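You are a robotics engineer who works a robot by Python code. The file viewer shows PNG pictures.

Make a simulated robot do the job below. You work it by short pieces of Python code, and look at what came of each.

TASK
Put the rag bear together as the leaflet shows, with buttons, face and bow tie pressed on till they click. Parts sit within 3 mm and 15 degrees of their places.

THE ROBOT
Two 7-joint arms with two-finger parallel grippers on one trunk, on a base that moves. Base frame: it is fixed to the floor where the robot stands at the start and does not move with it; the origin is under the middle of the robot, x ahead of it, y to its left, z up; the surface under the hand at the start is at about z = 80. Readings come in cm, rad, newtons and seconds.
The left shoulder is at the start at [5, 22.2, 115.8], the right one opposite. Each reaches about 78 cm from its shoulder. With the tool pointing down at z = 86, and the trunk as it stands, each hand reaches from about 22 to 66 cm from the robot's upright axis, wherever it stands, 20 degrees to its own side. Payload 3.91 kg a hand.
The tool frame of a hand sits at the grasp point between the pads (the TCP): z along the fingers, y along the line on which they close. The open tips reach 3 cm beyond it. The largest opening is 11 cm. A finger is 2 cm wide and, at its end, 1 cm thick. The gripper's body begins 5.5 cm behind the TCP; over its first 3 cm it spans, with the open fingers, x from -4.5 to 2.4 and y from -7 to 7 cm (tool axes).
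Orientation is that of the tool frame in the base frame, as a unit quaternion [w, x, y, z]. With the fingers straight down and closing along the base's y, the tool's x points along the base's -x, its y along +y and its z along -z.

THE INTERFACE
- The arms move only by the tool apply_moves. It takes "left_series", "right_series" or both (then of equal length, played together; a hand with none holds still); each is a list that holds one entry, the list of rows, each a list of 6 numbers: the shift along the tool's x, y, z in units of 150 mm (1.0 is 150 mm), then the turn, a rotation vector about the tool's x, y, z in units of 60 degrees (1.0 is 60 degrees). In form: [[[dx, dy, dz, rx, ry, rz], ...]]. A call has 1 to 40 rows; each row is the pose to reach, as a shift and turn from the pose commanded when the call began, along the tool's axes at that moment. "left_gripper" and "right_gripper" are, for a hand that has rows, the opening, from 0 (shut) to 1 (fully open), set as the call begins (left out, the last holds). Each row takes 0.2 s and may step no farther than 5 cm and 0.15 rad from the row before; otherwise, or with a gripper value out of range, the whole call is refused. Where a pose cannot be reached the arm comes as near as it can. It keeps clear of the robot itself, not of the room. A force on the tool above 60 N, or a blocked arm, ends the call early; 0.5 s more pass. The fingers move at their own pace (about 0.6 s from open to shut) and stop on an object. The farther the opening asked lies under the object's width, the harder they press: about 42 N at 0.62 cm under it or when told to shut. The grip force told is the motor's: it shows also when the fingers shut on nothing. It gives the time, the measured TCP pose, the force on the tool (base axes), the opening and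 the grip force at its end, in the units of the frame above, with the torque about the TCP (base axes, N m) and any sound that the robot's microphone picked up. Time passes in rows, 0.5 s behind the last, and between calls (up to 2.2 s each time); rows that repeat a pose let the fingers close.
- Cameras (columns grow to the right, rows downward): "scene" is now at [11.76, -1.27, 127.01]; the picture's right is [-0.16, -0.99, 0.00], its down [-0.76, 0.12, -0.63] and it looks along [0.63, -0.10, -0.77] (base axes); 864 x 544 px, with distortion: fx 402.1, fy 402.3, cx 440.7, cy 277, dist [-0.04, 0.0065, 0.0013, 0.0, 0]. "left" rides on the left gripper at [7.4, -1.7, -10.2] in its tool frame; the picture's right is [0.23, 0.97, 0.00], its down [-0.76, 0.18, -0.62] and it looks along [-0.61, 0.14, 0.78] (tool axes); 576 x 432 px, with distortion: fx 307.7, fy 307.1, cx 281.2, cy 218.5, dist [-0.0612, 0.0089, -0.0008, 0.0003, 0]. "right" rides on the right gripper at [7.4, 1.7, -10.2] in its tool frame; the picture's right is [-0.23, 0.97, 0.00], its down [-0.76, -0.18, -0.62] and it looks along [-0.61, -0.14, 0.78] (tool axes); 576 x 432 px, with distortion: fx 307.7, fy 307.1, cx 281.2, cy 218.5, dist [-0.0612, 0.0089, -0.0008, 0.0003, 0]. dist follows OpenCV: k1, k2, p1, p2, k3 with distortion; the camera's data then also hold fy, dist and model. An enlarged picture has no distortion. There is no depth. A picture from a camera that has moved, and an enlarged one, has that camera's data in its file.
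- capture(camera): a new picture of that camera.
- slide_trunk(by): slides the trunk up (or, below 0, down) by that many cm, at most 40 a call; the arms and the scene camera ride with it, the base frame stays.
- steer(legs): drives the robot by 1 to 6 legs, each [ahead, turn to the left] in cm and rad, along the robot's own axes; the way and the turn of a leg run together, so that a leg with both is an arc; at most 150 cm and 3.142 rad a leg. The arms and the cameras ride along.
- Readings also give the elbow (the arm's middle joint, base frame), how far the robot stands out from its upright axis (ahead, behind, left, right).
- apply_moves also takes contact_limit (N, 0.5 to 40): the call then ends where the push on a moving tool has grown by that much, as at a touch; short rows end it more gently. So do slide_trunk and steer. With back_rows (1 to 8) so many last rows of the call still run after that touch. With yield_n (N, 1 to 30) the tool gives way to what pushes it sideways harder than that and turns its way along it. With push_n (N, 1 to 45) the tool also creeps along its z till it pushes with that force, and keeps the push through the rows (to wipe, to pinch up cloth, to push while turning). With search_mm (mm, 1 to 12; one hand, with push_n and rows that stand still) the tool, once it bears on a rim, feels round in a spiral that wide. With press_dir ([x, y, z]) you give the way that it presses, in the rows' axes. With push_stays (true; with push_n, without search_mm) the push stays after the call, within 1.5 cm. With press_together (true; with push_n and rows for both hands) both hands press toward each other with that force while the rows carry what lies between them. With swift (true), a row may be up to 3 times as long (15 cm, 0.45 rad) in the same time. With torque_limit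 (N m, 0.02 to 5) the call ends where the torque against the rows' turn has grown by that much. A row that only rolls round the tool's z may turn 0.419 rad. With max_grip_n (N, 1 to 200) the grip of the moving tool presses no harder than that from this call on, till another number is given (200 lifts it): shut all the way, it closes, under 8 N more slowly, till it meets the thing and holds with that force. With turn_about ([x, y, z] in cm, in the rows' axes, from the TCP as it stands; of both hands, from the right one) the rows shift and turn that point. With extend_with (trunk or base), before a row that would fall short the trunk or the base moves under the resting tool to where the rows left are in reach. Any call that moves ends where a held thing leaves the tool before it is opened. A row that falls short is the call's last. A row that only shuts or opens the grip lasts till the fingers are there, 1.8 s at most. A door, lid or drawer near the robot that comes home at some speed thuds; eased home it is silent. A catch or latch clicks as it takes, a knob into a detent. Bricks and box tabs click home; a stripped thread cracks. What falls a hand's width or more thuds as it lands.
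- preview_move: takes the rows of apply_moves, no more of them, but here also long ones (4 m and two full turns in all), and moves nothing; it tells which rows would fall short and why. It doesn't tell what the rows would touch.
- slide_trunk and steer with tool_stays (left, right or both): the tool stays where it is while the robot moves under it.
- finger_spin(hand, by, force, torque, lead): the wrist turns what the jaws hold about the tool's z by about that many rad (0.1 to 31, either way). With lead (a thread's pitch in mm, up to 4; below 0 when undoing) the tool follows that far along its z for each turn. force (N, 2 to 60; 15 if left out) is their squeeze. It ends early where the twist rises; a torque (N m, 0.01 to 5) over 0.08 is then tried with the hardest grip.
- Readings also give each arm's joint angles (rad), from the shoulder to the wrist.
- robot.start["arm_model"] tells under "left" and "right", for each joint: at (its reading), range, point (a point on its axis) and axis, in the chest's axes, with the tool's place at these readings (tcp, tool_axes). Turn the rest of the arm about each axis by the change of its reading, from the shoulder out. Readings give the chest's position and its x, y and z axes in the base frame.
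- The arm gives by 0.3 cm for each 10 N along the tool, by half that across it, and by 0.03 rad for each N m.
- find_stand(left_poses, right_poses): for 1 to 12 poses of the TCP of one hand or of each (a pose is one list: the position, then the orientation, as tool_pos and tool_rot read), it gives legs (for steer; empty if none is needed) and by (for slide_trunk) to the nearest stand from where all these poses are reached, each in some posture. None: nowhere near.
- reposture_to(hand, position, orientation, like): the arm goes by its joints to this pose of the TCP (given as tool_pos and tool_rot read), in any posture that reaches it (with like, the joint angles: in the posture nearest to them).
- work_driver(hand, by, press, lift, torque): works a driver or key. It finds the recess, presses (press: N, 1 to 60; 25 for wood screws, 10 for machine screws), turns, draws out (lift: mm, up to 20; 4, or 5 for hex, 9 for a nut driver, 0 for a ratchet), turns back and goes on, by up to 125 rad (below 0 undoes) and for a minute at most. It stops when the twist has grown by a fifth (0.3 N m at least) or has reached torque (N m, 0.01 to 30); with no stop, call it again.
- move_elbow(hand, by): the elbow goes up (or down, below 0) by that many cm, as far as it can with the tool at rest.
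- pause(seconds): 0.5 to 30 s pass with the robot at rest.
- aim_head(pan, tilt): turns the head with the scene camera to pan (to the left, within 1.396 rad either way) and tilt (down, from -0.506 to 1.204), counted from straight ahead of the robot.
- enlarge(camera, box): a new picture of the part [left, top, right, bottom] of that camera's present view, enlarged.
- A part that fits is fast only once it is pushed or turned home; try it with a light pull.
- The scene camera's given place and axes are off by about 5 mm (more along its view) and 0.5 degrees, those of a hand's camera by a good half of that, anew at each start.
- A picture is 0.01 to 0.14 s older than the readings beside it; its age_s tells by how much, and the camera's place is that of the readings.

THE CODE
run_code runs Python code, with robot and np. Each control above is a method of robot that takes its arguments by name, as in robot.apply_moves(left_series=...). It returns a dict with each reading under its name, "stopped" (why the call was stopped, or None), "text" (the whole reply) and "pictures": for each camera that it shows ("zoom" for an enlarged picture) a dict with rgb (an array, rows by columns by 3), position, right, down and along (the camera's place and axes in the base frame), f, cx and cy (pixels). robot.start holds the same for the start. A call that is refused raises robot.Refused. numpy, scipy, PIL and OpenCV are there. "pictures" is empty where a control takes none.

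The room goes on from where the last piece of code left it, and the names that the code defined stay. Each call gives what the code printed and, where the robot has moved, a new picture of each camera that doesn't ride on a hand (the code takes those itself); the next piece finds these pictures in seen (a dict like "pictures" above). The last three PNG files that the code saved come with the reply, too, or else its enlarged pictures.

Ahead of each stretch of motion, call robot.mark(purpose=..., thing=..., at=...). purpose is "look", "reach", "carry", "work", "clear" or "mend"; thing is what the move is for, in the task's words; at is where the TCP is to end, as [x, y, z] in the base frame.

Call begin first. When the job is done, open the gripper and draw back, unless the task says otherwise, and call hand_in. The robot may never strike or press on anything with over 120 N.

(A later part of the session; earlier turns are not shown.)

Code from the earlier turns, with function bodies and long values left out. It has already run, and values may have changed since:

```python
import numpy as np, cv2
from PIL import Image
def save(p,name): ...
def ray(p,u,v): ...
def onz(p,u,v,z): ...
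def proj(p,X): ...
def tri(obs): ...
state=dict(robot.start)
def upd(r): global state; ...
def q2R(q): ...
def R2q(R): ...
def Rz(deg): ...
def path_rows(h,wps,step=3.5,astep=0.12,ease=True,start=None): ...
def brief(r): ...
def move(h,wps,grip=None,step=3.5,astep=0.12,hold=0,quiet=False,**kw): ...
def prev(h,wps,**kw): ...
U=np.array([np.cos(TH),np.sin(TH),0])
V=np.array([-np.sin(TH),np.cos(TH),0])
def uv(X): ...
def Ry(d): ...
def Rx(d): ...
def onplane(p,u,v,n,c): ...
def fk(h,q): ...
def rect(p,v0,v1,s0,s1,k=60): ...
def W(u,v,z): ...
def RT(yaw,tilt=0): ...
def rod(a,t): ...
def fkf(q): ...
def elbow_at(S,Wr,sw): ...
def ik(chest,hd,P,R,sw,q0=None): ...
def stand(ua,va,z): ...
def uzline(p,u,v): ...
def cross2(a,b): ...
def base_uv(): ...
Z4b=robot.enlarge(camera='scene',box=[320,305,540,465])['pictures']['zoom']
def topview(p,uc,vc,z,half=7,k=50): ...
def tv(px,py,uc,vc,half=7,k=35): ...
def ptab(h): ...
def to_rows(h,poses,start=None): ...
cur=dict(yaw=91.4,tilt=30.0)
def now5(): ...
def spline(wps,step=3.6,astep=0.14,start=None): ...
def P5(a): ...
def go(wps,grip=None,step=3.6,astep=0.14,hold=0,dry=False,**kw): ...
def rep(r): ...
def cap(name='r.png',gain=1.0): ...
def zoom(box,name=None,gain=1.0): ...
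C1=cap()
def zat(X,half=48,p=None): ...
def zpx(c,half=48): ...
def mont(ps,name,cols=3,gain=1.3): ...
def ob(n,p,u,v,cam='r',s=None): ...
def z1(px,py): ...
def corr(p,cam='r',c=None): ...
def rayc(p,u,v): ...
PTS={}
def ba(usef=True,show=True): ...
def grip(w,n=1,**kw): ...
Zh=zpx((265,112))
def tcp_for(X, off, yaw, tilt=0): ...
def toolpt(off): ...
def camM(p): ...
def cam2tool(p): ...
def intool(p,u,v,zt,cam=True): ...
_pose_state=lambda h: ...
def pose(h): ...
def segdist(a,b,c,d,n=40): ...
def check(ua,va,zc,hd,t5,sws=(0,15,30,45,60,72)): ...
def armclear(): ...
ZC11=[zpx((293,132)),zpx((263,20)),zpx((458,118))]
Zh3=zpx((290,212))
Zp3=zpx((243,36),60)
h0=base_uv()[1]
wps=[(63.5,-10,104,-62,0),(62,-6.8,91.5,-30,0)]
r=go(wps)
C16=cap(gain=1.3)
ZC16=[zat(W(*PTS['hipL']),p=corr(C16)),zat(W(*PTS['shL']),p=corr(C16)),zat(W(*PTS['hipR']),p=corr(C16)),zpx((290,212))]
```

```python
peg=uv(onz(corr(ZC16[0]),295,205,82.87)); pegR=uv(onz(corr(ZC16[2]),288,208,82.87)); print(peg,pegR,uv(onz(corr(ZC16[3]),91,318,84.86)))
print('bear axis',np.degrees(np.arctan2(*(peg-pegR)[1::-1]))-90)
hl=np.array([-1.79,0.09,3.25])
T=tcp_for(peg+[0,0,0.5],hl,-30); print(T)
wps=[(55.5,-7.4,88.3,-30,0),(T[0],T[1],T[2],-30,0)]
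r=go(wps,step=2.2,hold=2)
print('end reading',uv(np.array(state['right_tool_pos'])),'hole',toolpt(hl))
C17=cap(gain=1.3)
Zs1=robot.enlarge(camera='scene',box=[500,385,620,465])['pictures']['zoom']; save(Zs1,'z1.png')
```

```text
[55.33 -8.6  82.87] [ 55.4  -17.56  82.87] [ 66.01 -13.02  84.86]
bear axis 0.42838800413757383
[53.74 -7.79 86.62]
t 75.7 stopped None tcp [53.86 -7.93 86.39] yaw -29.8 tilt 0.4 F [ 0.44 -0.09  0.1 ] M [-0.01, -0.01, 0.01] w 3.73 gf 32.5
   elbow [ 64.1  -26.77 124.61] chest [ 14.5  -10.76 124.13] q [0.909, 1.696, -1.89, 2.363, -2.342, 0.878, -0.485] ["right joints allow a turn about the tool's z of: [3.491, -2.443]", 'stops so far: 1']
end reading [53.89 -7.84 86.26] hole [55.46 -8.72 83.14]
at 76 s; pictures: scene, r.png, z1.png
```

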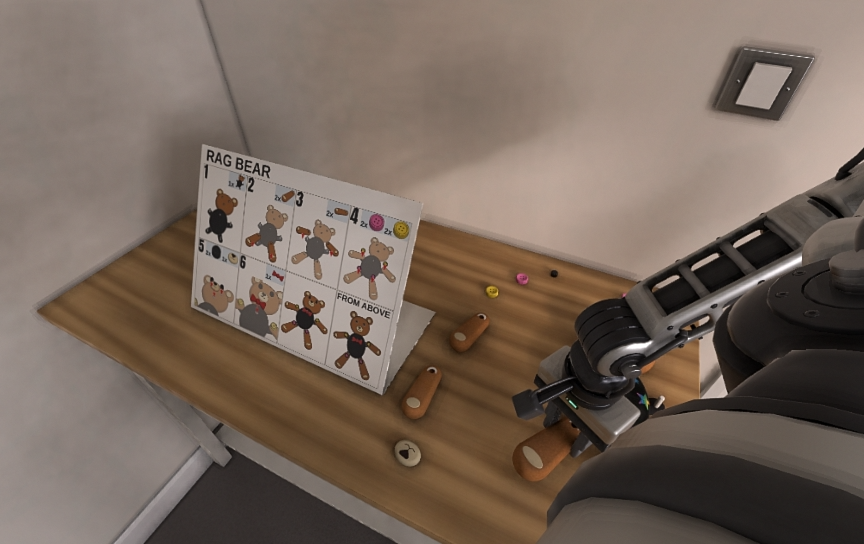

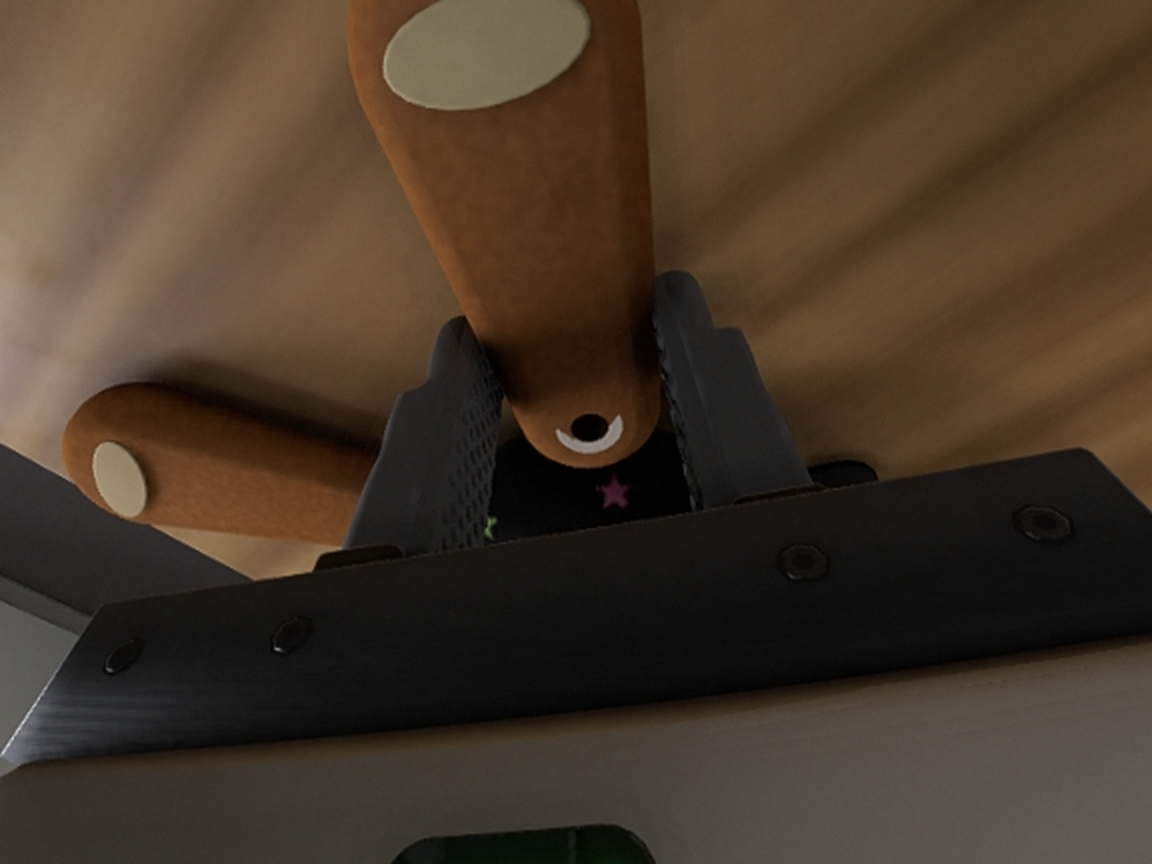

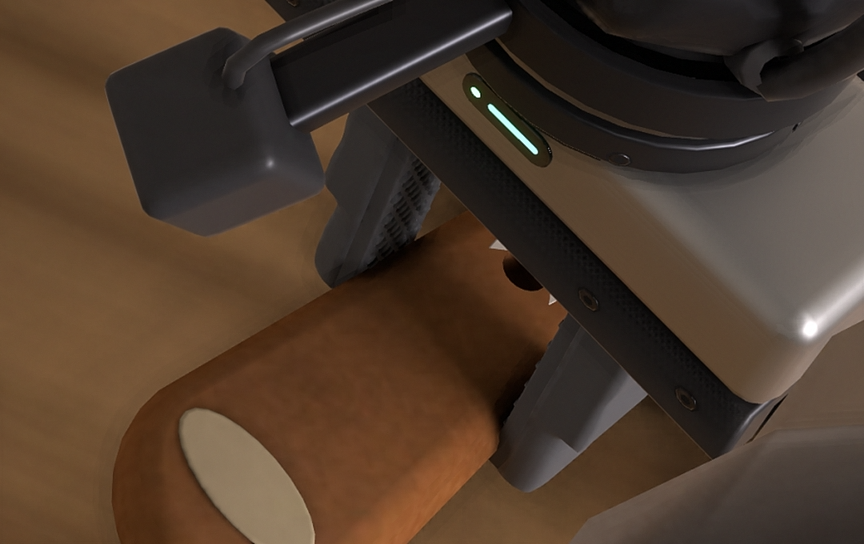

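```python
print(tri([(corr(C16),397/2-.25,236/2-.25),(corr(C17),614/2-.25,493/2-.25)]))
n=now5(); x,y=n[0]-0.11,n[1]+0.09
r=go([(x,y,n[2]-0.02,n[3],0),(x,y,83.45,n[3],0)],step=0.25,contact_limit=4.5)
print('end reading',uv(np.array(state['right_tool_pos'])),'hole',toolpt(hl))
Zb=zpx((290,212)); mont([Zb],'z1.png',cols=1,gain=1.8)
```

```text
(array([ 53.48, -24.71,  83.99]), [0.061, 0.061])
t 77.0 stopped stopped in row 4 (right hand): the force on the tool changed by as much as was asked; the commanded pose now lies on the row's line, as far along as the tool got tcp [53.79 -7.83 86.15] yaw -29.8 tilt 0.4 F [ 0.22 -0.04  1.1 ] M [-0.04, -0.04, 0.01] w 3.73 gf 32.4
   elbow [ 64.15 -26.71 124.59] chest [ 14.49 -10.77 124.13] q [0.909, 1.682, -1.883, 2.356, -2.327, 0.892, -0.489] ["right joints allow a turn about the tool's z of: [3.491, -2.443]", 'stops so far: 1', "stopped in row 4 (right hand): the force on the tool changed by as much as was asked; the commanded pose now lies on the row's line, as far along as the tool got"]
end reading [53.88 -7.7  86.19] hole [55.38 -8.66 82.9 ]
at 77 s; pictures: scene, z1.png
```

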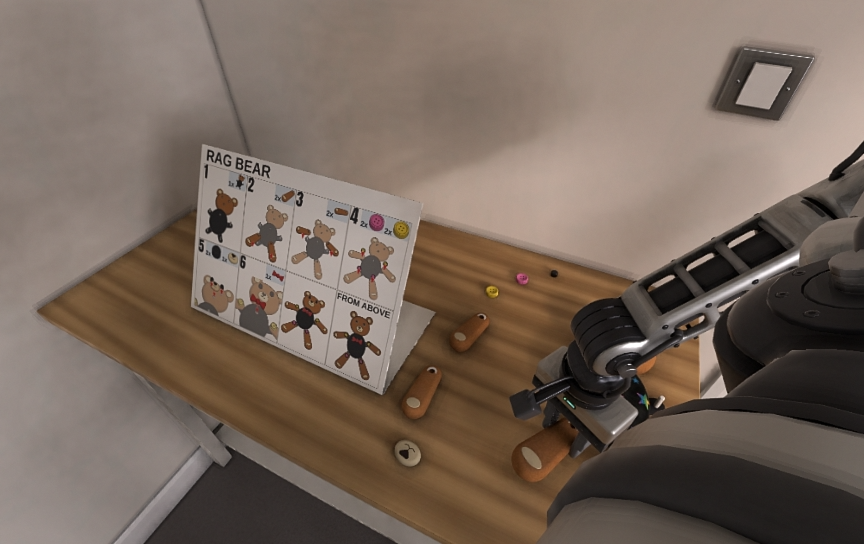

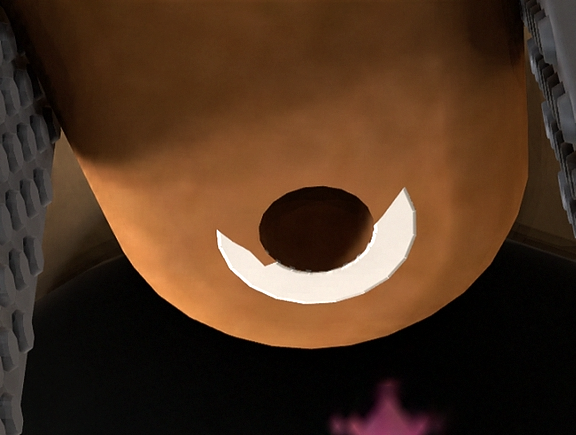

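```python
r=upd(robot.apply_moves(right_series=[[[0,0,0,0,0,0]]*2],push_n=4,search_mm=4)); rep(r)
print('hole',toolpt(hl))
C18=cap(gain=1.3)
Zb=zpx((290,212)); mont([Zb],'z1.png',cols=1,gain=1.5)
```

```text
t 83.0 stopped stopped in row 2 (right hand): it sank and bears again, or is held from two sides; the commanded pose is now the measured one tcp [53.71 -7.86 83.79] yaw -30.0 tilt 0.0 F [ 0.64 -0.45  0.3 ] M [0.0, -0.05, 0.02] w 3.73 gf 33.1
   elbow [ 64.8  -25.25 123.18] chest [ 14.5  -10.79 124.13] q [0.871, 1.616, -1.913, 2.293, -2.396, 0.841, -0.422] ["right joints allow a turn about the tool's z of: [3.316, -2.443]", 'the right tool went since the first touch: [-0.04, -0.01, -2.28]', 'stops so far: 1', 'stopped in row 2 (right hand): it sank and bears again, or is held from two sides; the commanded pose is now the measured one']
hole [55.31 -8.67 80.54]
at 83 s; pictures: scene, r.png, z1.png
```

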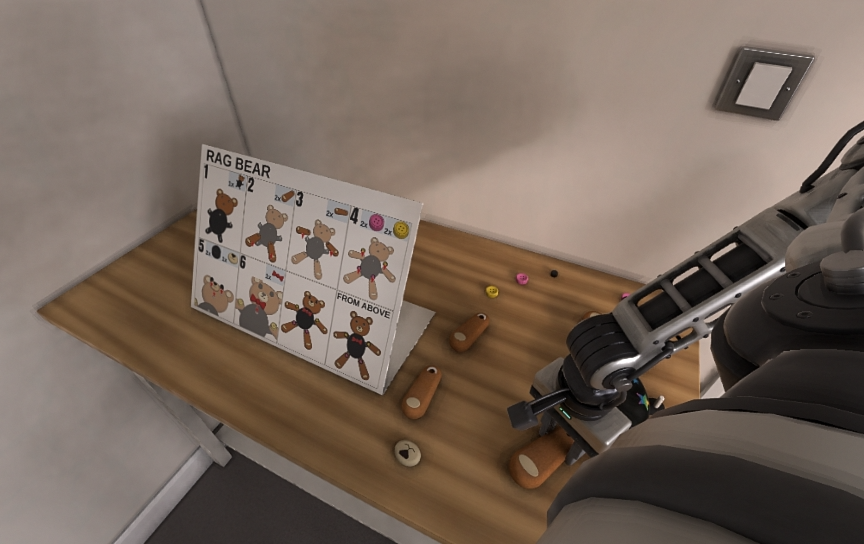

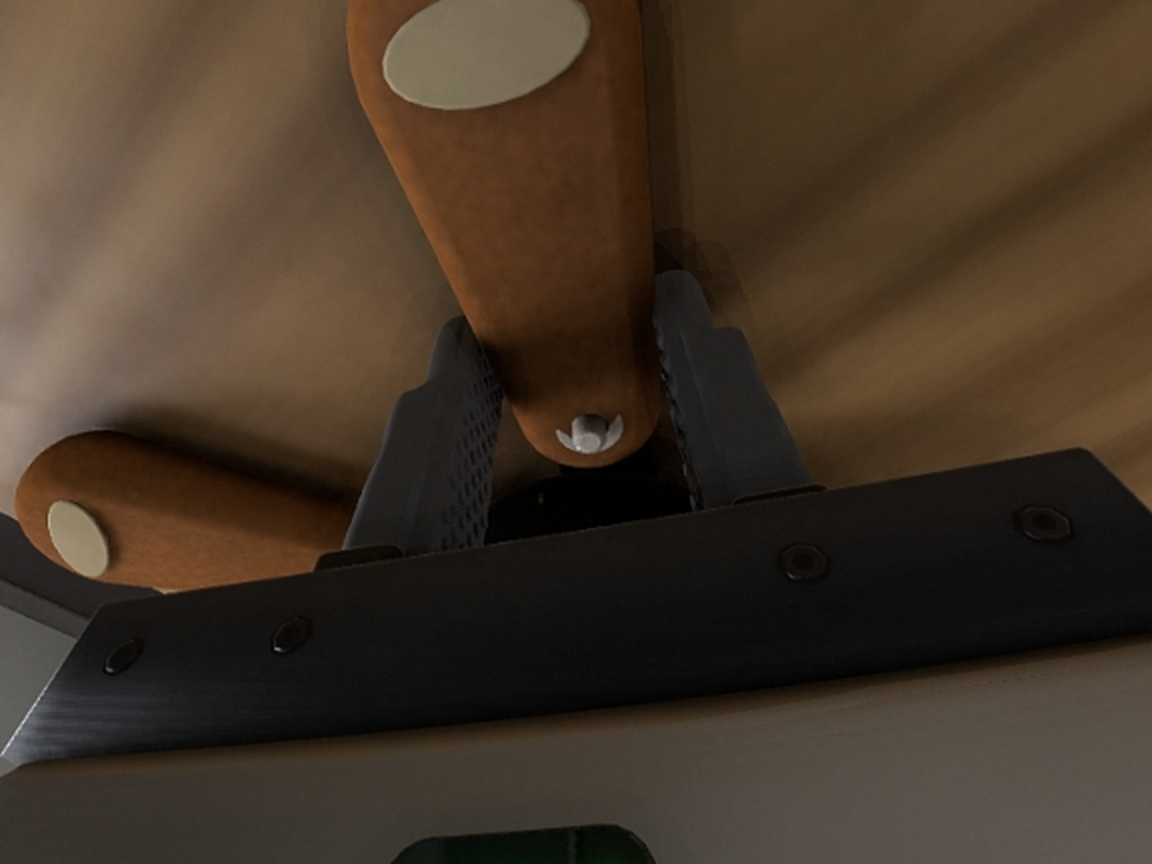

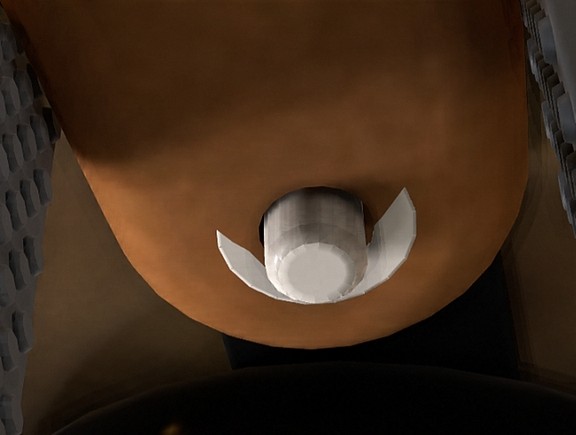

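```python
print('rail',intool(C18,103/2,604/2,-5.5),intool(C18,1085/2,449/2,-5.5))
# gripper body seen by the scene camera
p,R=pose('right'); Zg=robot.enlarge(camera='scene',box=[490,330,690,480])['pictures']['zoom']; im=Zg['rgb'].copy(); Zgc=corr(Zg,'s')
for y in (-5.5,5.5):
    for x in (-4.5,2.4):
        for z in (-5.5,-8.5,-11.5):
            c=proj(Zgc,p+R.apply([x,y,z]))[0]; cv2.circle(im,(int(c[0]),int(c[1])),4,(0,255,0),-1)
Image.fromarray(im).save('z1.png')
print('armA',uv(onz(corr(Z4b,'s'),412,301,81.8)),uv(onz(corr(Z4b,'s'),392,439,82.25)),uv(onz(corr(C1),204/2,156/2,82.25)))
print('armB',uv(onz(corr(Z4b,'s'),510,59,81.8)),uv(onz(corr(Z4b,'s'),466,149,82.25)),uv(onz(corr(C1),453/2,113/2,82.25)))
print('leaflet foot',uv(onz(corr(C1),168/2,38/2,80.3)))
```

```text
rail [ 2.27 -5.52 -5.5 ] [ 2.31  5.63 -5.5 ]
armA [56.45 13.22 81.8 ] [50.06 13.08 82.25] [49.85 13.04 82.25]
armB [70.58 10.27 81.8 ] [64.41 11.8  82.25] [64.15 11.71 82.25]
leaflet foot [50.1  18.75 80.3 ]
at 83 s; pictures: z1.png
```

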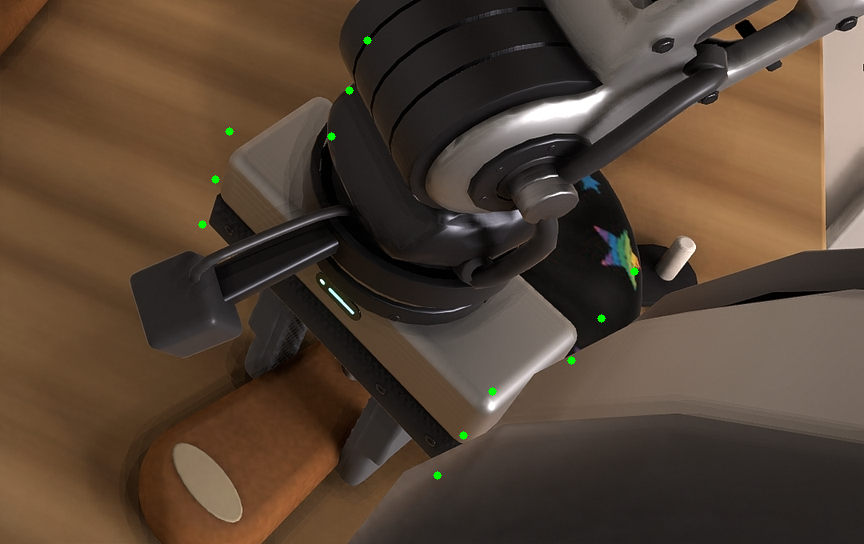

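```python
robot.mark(purpose='clear',thing='second leg',at=list(W(54,-7.5,88)))
r=grip(4.9)
hA=np.array([56.45,13.22]); pA=np.array([49.95,13.06]); dv=(pA-hA)/np.linalg.norm(pA-hA); yw=np.degrees(np.arctan2(dv[1],dv[0])); yw=yw-360 if yw>0 else yw
TIP=np.array([0,0,3.0])
gA=tcp_for(np.r_[hA+2.4*dv,80.75],TIP,yw,-15); print(gA,yw)
n=now5()
wps=[(n[0],n[1],87.3,-30,0),(55.5,-3,91,-75,-3),(54,5,92,-150,-12),(gA[0]-0.5,gA[1],89.5,yw,-15)]
go(wps,dry=True)
Tl=tcp_for([66.7,-6.2,82],[3.5,0,1],-250,-15)
go(wps+[(gA[0],gA[1],gA[2],yw,-15),(54,8,91,-190,-15),(Tl[0],Tl[1],88,-250,-15),(Tl[0],Tl[1],84,-250,-15)],dry=True,astep=0.3,step=5)
```

```text
t 84.2 stopped None tcp [53.72 -7.9  84.02] yaw -30.1 tilt 0.0 F [ 0.5   0.45 -0.2 ] M [0.0, -0.03, 0.01] w 4.92 gf 0.1
   elbow [ 64.67 -25.28 123.2 ] chest [ 14.49 -10.78 124.13] q [0.873, 1.623, -1.909, 2.299, -2.391, 0.845, -0.426] ["right joints allow a turn about the tool's z of: [3.316, -2.443]", 'stops so far: 1']
[53.27 13.14 83.65] -178.58992710023392
21 every row is in reach
19 every row is in reach
at 84 s; pictures: scene
```

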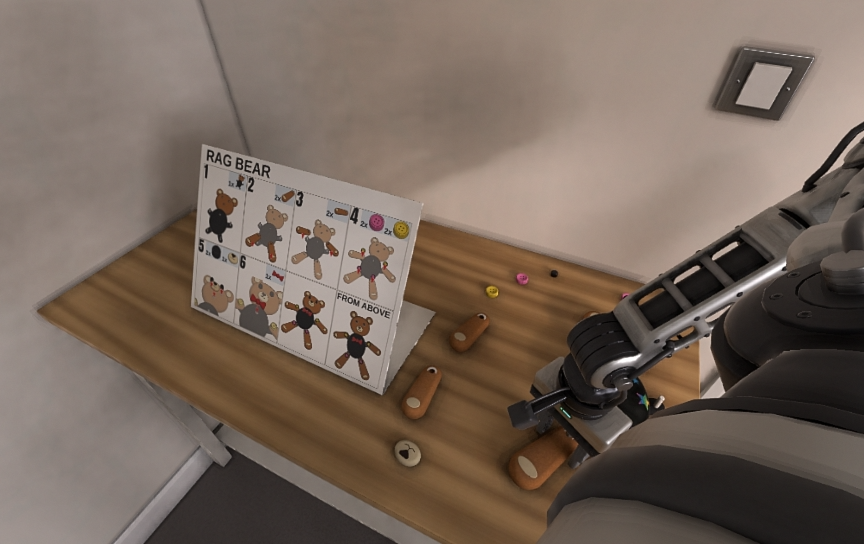

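```python
import itertools
def box(x,y,z,n=5): return np.array(list(itertools.product(np.linspace(*x,n),np.linspace(*y,n),np.linspace(*z,n))))
HP=np.vstack([box((-2.5,2.5),(-5.7,5.7),(-11,-5.5),6),box((-4.6,-2.4),(-2.5,2.5),(-11,-6.5)),box((7.0,11),(-0.3,4.6),(-14,-9.3)),box((2.5,8),(0,3),(-15.5,-12)),
  np.array([[4.6*np.cos(a),4.6*np.sin(a),z] for a in np.linspace(0,6.28,16) for z in (-12,-15,-19,-22)]),box((-1,1),(-4,4),(-5.5,0))])
def leafdist(P):
    Q=np.c_[P@U,P@V,P[:,2]]; a=np.array([50.1,80.2]); b=np.array([65.2,106.6]); L=np.linalg.norm(b-a); e=(b-a)/L
    s=np.clip((Q[:,[0,2]]-a)@e,0,L); c=a+s[:,None]*e; dv_=Q[:,1]-np.clip(Q[:,1],18.7,61.8)
    return np.sqrt(((Q[:,[0,2]]-c)**2).sum(1)+dv_**2).min(), 96.0-Q[:,0].max()
def clear(wps,**kw):
    o=np.array([leafdist(P5(a)[0]+P5(a)[1].apply(HP)) for a in spline(wps,**kw)]); print('clearance leaflet',o[:,0].min().round(1),'wall',o[:,1].min().round(1))
clear(wps); clear(wps+[(gA[0],gA[1],gA[2],yw,-15)])
robot.mark(purpose='reach',thing='first arm',at=list(W(*gA)))
r=go(wps); C19=cap(gain=1.3)
```

```text
clearance leaflet 2.3 wall 31.8
clearance leaflet 1.2 wall 31.8
t 88.9 stopped None tcp [52.63 13.28 89.49] yaw -178.6 tilt 14.9 F [-0.56  0.16  0.2 ] M [-0.01, 0.0, -0.02] w 4.92 gf 0.1
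   elbow [ 65.42  -8.55 116.76] chest [ 14.42 -10.66 123.91] q [1.145, 1.012, -1.655, 2.066, -2.189, 1.473, 2.328] ["right joints allow a turn about the tool's z of: [0.698, -5.585]", 'stops so far: 1']
at 89 s; pictures: scene, r.png
```

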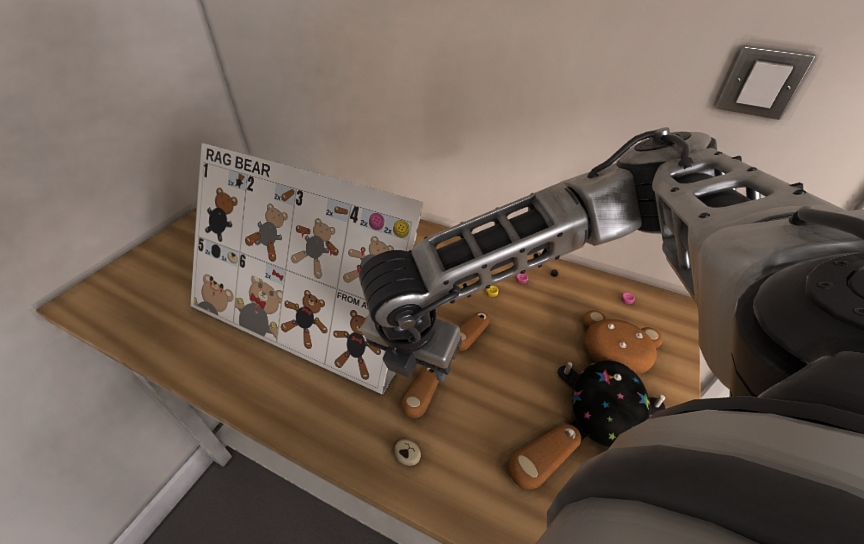

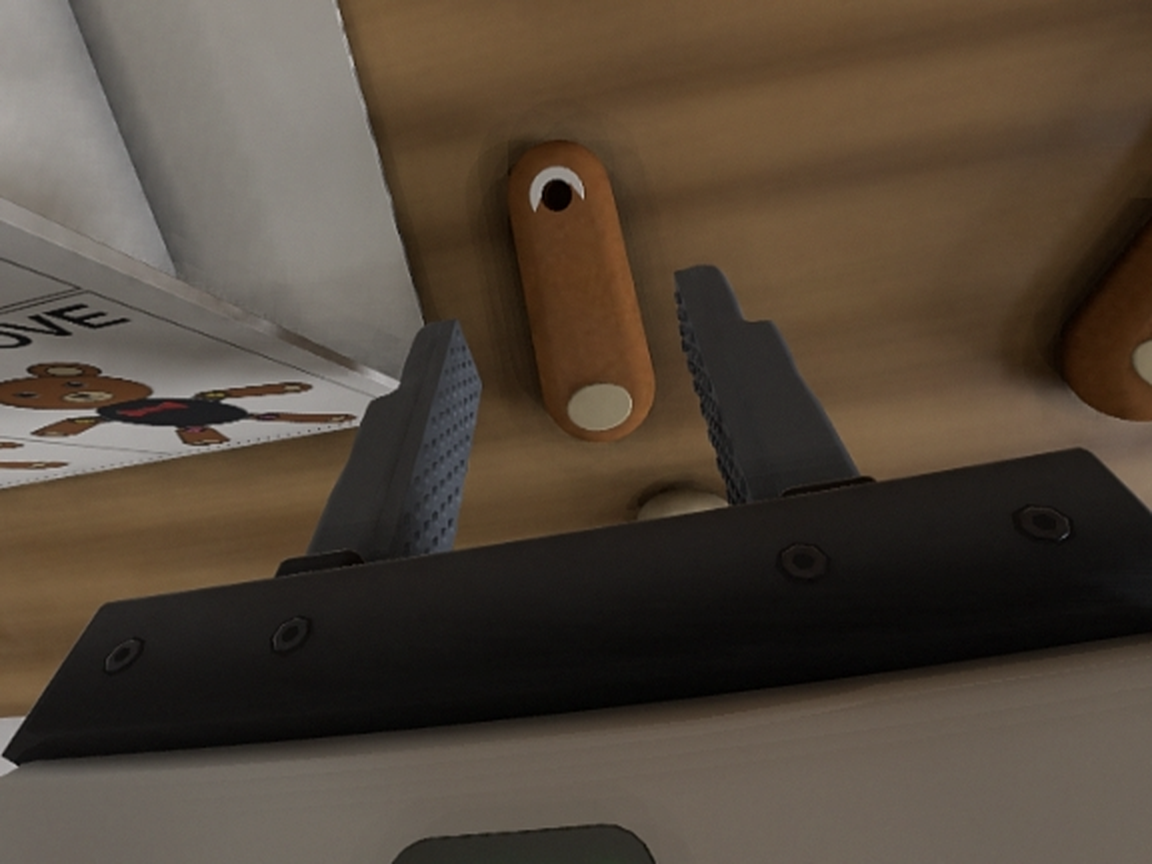

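```python
C19c=corr(C19)
h=uv(onz(C19c,557/2-.25,195/2-.25,81.8))[:2]; pd=uv(onz(C19c,599/2-.25,407/2-.25,82.25))[:2]; dv=(pd-h)/np.linalg.norm(pd-h); yw=np.degrees(np.arctan2(dv[1],dv[0])); yw=yw-360 if yw>0 else yw
gA=tcp_for(np.r_[h+2.6*dv,80.75],TIP,yw,-15); print(h,pd,gA,yw)
wps=[(gA[0]-0.3,gA[1],86.3,yw,-15),(gA[0],gA[1],gA[2],yw,-15)]; clear(wps)
r=go(wps,step=0.6,contact_limit=6)
C20=cap(None)
if not r['stopped']: r=grip(0,max_grip_n=35)
C21=cap(gain=1.3); Zh4=zat(W(*h,81.8),p=corr(C21)); mont([Zh4],'z1.png',cols=1)
```

```text
[56.46 13.35] [49.86 13.23] [53.08 13.29 83.65] -178.92585634186213
clearance leaflet 1.3 wall 34.6
t 91.9 stopped None tcp [53.04 13.25 83.59] yaw -179.0 tilt 15.0 F [ 0.25 -0.55  0.5 ] M [0.02, -0.01, -0.01] w 4.92 gf 0.0
   elbow [ 64.63  -7.92 113.85] chest [ 14.42 -10.66 123.91] q [1.033, 0.951, -1.689, 1.925, -2.292, 1.356, 2.335] ["right joints allow a turn about the tool's z of: [0.698, -5.585]", 'stops so far: 1']
t 92.7 stopped None tcp [53.06 13.24 83.57] yaw -179.0 tilt 15.0 F [0.12 0.34 0.3 ] M [-0.02, 0.0, 0.03] w 3.17 gf 32.3
   elbow [ 64.63  -7.92 113.85] chest [ 14.43 -10.66 123.91] q [1.033, 0.951, -1.689, 1.925, -2.292, 1.354, 2.335] ["right joints allow a turn about the tool's z of: [0.698, -5.585]", 'stops so far: 1']
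at 93 s; pictures: scene, r.png, z1.png
```

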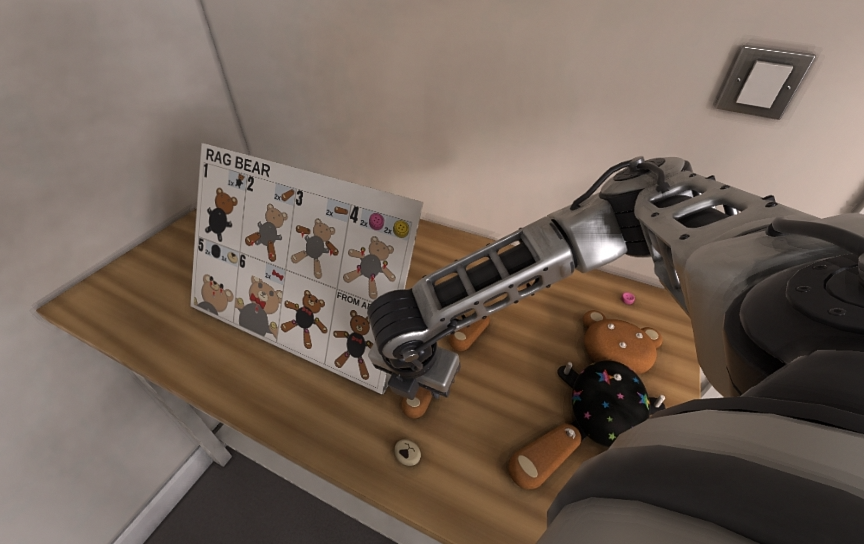

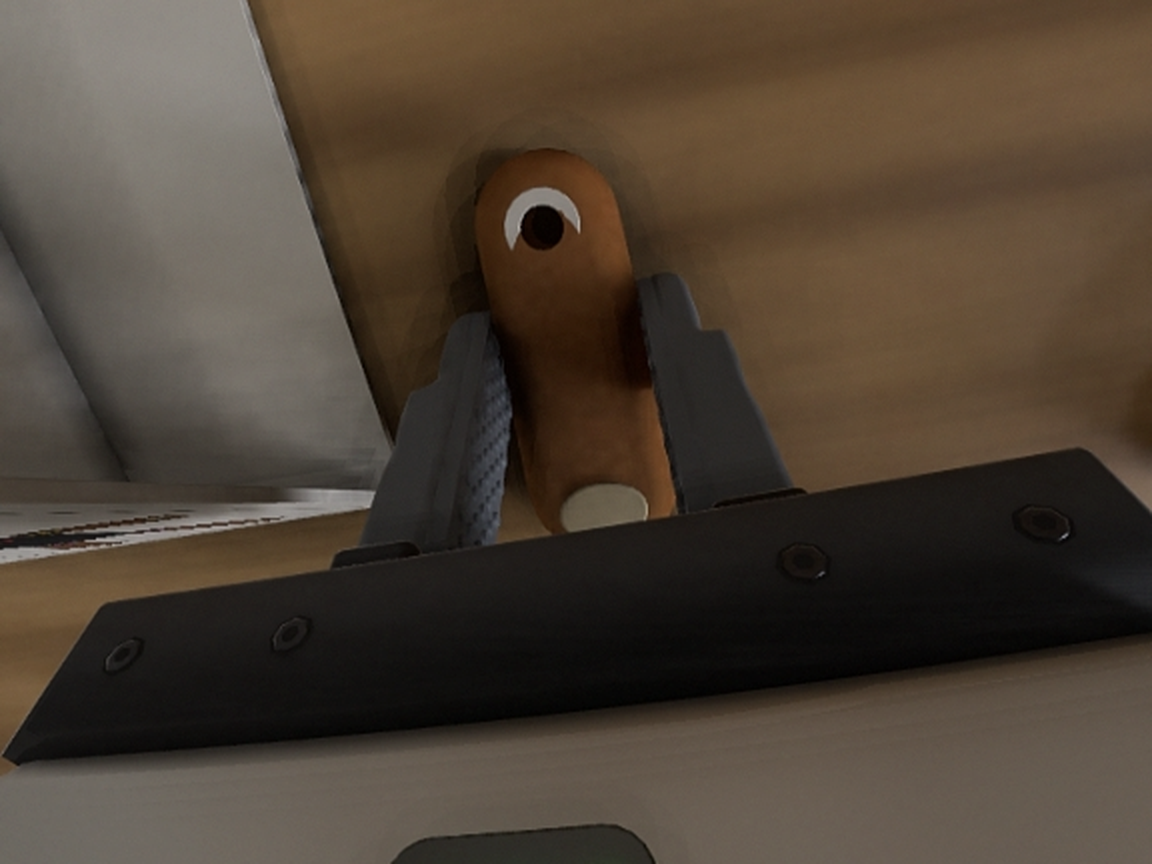

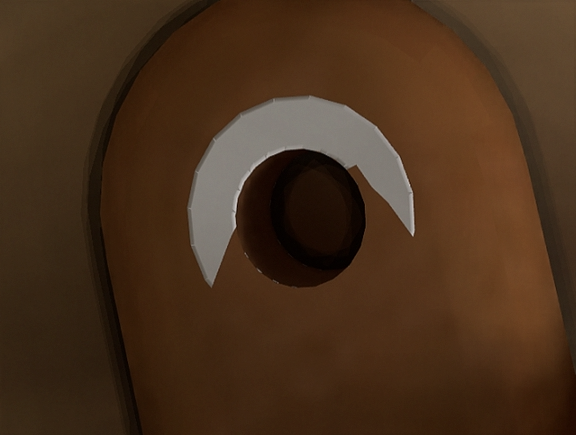

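```python
def w2tool(p,u,v,z):
    X=onz(corr(p),u,v,z); t,R=cam2tool(p); return R.inv().apply(X-t)
hl=w2tool(Zh4,329,207,80.2); print(hl,uv(onz(corr(Zh4),300,218,81.8)),uv(onz(corr(Zh4),329,207,80.2)))
shift=np.r_[(peg+pegR)[:2]/2-(PTS['hipL']+PTS['hipR'])[:2]/2,0]; print(shift)
pegS=PTS['shL']+shift; pegS[2]=82.87
yT=-249.6; T=tcp_for(pegS+[0,0,0.7],hl,yT,-15); print(T)
robot.mark(purpose='carry',thing='first arm',at=list(W(T[0],T[1],83.9)))
n=now5()
wps=[(n[0]-0.3,n[1]-0.5,86.5,n[3],-15),(56,6,90,-205,-15),(63,-1,89.5,-243,-15),(T[0],T[1],T[2],yT,-15)]
clear(wps); go(wps,dry=True); r=go(wps,step=3,hold=1)
print('hole',toolpt(hl))
C22=cap(gain=1.3); Zb=zat(W(*toolpt(hl)),p=corr(C22)); mont([Zb],'z1.png',cols=1,gain=1.6)
```

```text
[2.35 0.1  4.12] [56.46 13.27 81.8 ] [56.39 13.2  80.2 ]
[-0.12  0.17  0.  ]
[65.51 -2.88 86.94]
clearance leaflet 1.6 wall 24.8
12 every row is in reach
t 95.7 stopped None tcp [65.67 -2.79 86.83] yaw -249.5 tilt 14.8 F [-0.94  1.2  -0.2 ] M [0.01, 0.01, 0.04] w 3.17 gf 32.0
   elbow [ 65.69 -22.05 121.74] chest [ 14.43 -10.65 124.09] q [0.932, 1.503, -1.581, 1.937, -1.939, 1.244, 2.96] ["right joints allow a turn about the tool's z of: [0.0, -5.934]", 'stops so far: 1']
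hole [66.75 -5.93 83.45]
at 96 s; pictures: scene, r.png, z1.png
```

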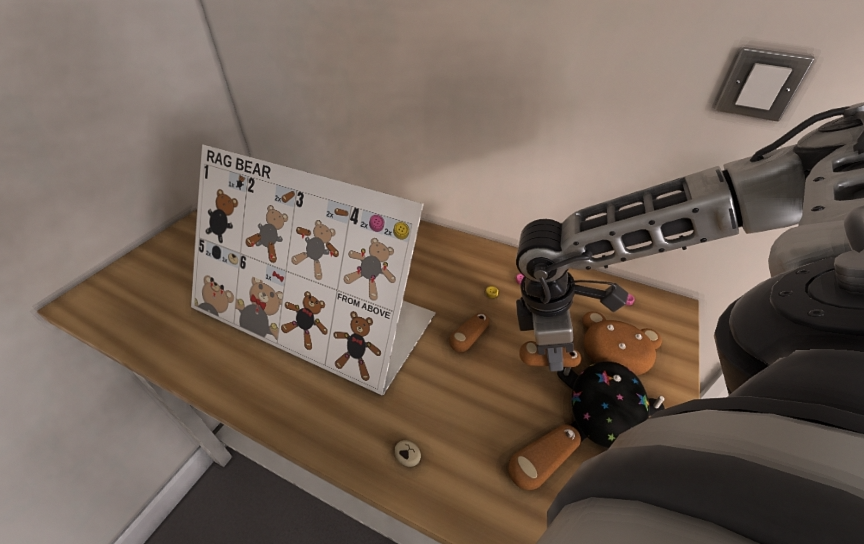

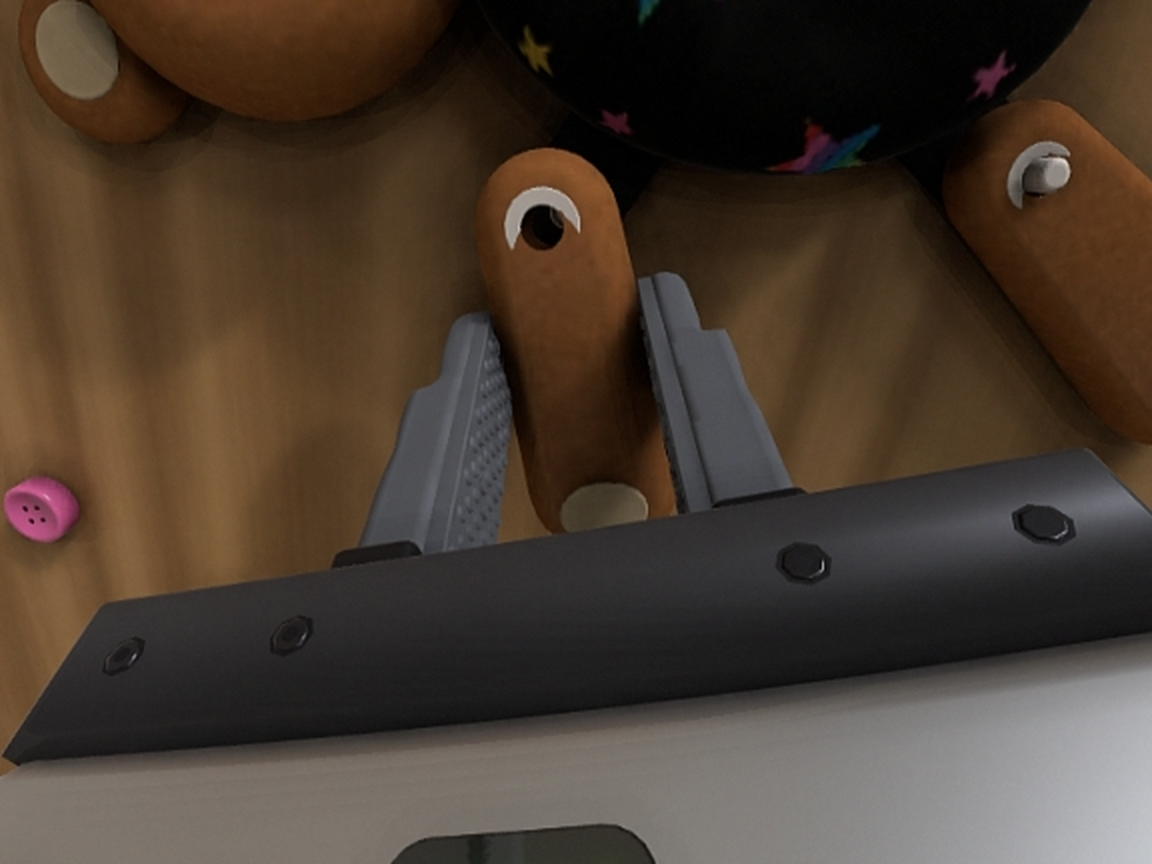

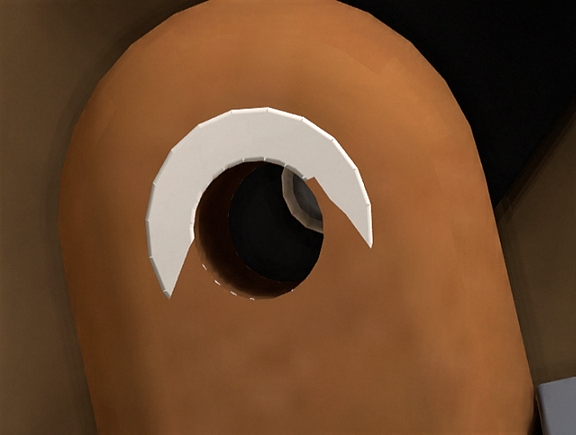

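```python
pg=uv(onz(corr(Zb),328,185,82.87)); hb=uv(onz(corr(Zb),287,218,83.45)); d=pg-hb; print(pg,hb,d)
VERT=lambda: [float(x) for x in pose('right')[1].inv().apply([0,0,-1])]
n=now5()
r=go([(n[0]+d[0],n[1]+d[1],n[2]-0.25,n[3],n[4])],step=0.5,hold=1)
Zb=zat(W(*toolpt(hl)),p=corr(C22)) if False else zpx((279,112)); print('hole',toolpt(hl))
r=upd(robot.apply_moves(right_series=[[[0,0,0,0,0,0]]*2],push_n=4,search_mm=4,press_dir=VERT())); rep(r)
print('hole',toolpt(hl))
C23=cap(gain=1.3); mont([Zb,zpx((279,112))],'z1.png',cols=2,gain=1.5)
```

```text
[66.5  -6.17 82.87] [66.75 -5.93 83.45] [-0.25 -0.24 -0.58]
t 96.3 stopped None tcp [65.41 -3.07 86.63] yaw -249.3 tilt 15.6 F [ 0.37 -0.62 -0.1 ] M [0.02, -0.01, 0.02] w 3.17 gf 32.3
   elbow [ 65.59 -22.16 121.21] chest [ 14.44 -10.63 124.09] q [0.925, 1.496, -1.585, 1.934, -1.937, 1.248, 2.962] ["right joints allow a turn about the tool's z of: [0.0, -5.934]", 'stops so far: 1']
hole [66.49 -6.26 83.29]
t 117.6 stopped None tcp [65.71 -3.3  83.8 ] yaw -248.0 tilt 15.4 F [0.4  2.38 3.3 ] M [-0.05, -0.11, 0.11] w 3.17 gf 32.5
   elbow [ 65.74 -21.22 120.27] chest [ 14.43 -10.64 124.09] q [0.841, 1.449, -1.573, 1.869, -1.983, 1.18, 2.953] ["right joints allow a turn about the tool's z of: [0.0, -5.934]", 'the right tool went since the first touch: [0.23, -0.4, -0.11]', 'stops so far: 1']
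hole [66.86 -6.45 80.46]
at 118 s; pictures: scene, r.png, z1.png
```

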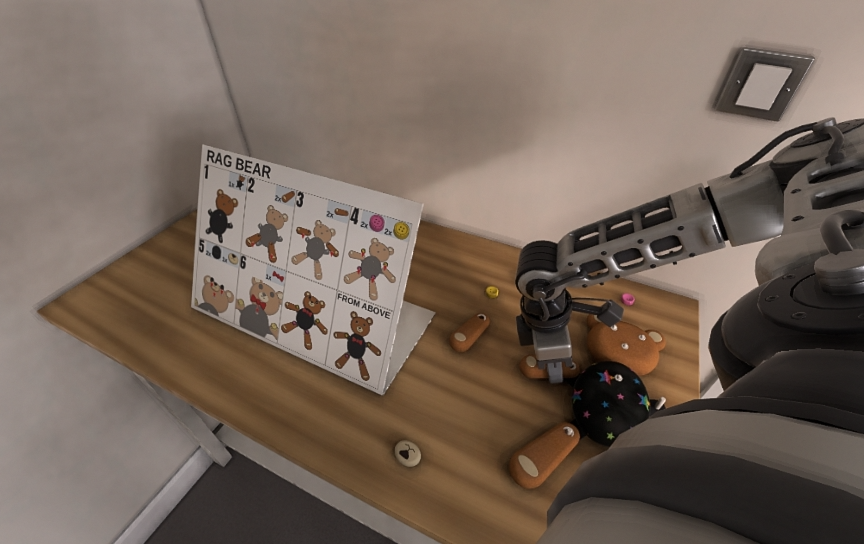

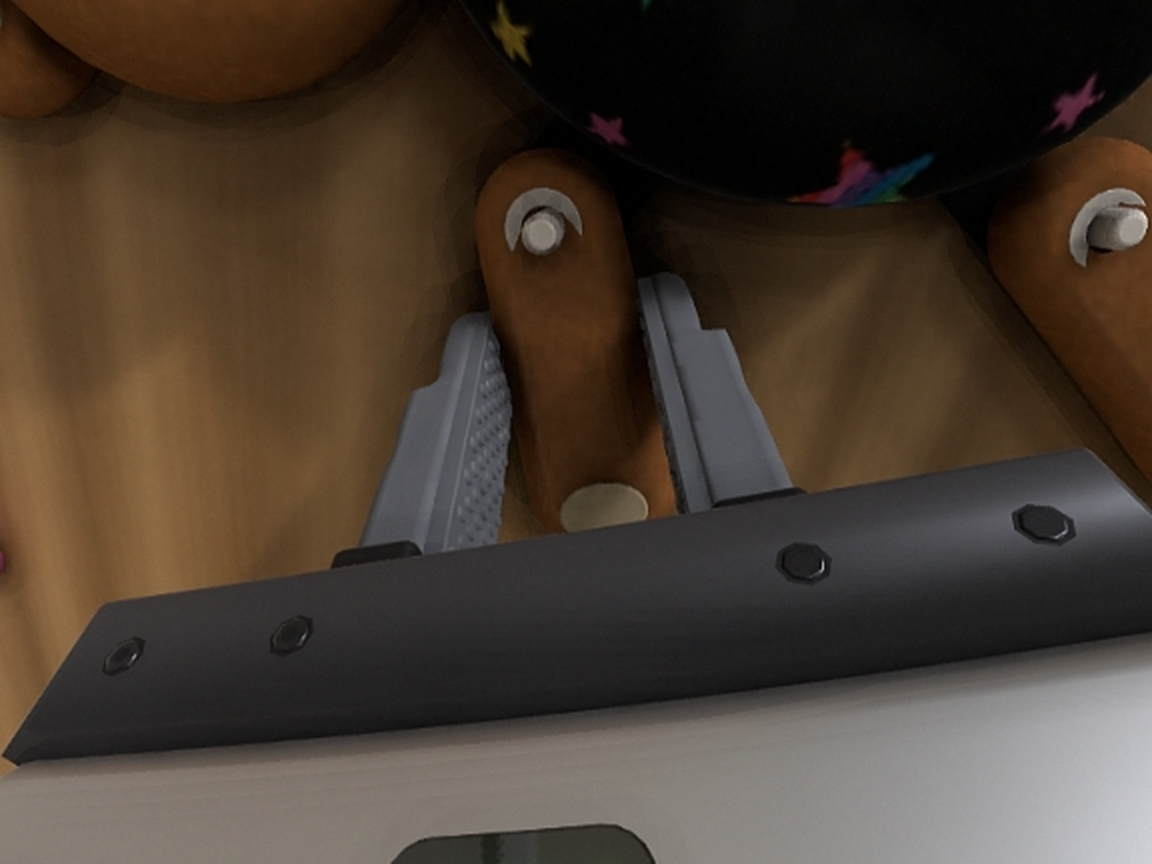

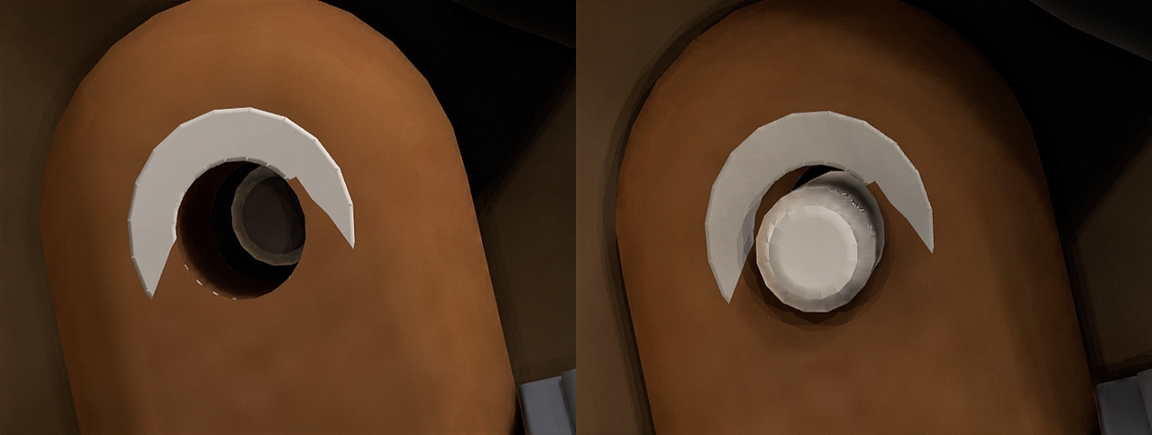

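```python
robot.mark(purpose='clear',thing='first arm',at=list(W(65.5,-2,88)))
r=grip(4.6)
hB=np.array([70.55,10.3]); pB=np.array([64.2,11.8]); dv=(pB-hB)/np.linalg.norm(pB-hB); yw=np.degrees(np.arctan2(dv[1],dv[0])); yw=yw-360 if yw>0 else yw
gB=tcp_for(np.r_[hB+2.5*dv,80.65],TIP,yw,-10); print(gB,yw)
n=now5()
wps=[(n[0],n[1]+0.2,87.5,n[3],-15),(66.5,4,90,-222,-12),(gB[0],gB[1],88.5,yw,-10)]
clear(wps+[(*gB,yw,-10)]); go(wps,dry=True)
robot.mark(purpose='reach',thing='second arm',at=list(W(*gB)))
r=go(wps,step=3); armclear(); C24=cap(gain=1.3)
```

```text
t 118.3 stopped None tcp [65.6  -3.37 83.75] yaw -248.0 tilt 15.5 F [ 0.19  0.46 -0.2 ] M [0.01, 0.03, -0.01] w 4.59 gf 0.2
   elbow [ 65.74 -21.22 120.27] chest [ 14.43 -10.64 124.09] q [0.838, 1.447, -1.576, 1.873, -1.986, 1.176, 2.96] ["right joints allow a turn about the tool's z of: [0.0, -5.934]", 'stops so far: 1']
[67.61 10.99 83.6 ] -193.29080141128588
clearance leaflet 2.3 wall 19.4
10 every row is in reach
t 120.7 stopped None tcp [67.64 10.86 88.41] yaw -193.4 tilt 9.9 F [0.36 0.2  0.3 ] M [-0.02, -0.02, 0.02] w 4.59 gf 0.0
   elbow [ 66.06 -15.23 117.94] chest [ 14.43 -10.65 124.09] q [0.986, 1.237, -1.412, 1.714, -1.99, 1.272, 1.991] ["right joints allow a turn about the tool's z of: [1.047, -5.061]", 'stops so far: 1']
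   clear to leaflet top: fore 7.2 upper 35.7 hand 7.1
at 121 s; pictures: scene, r.png
```

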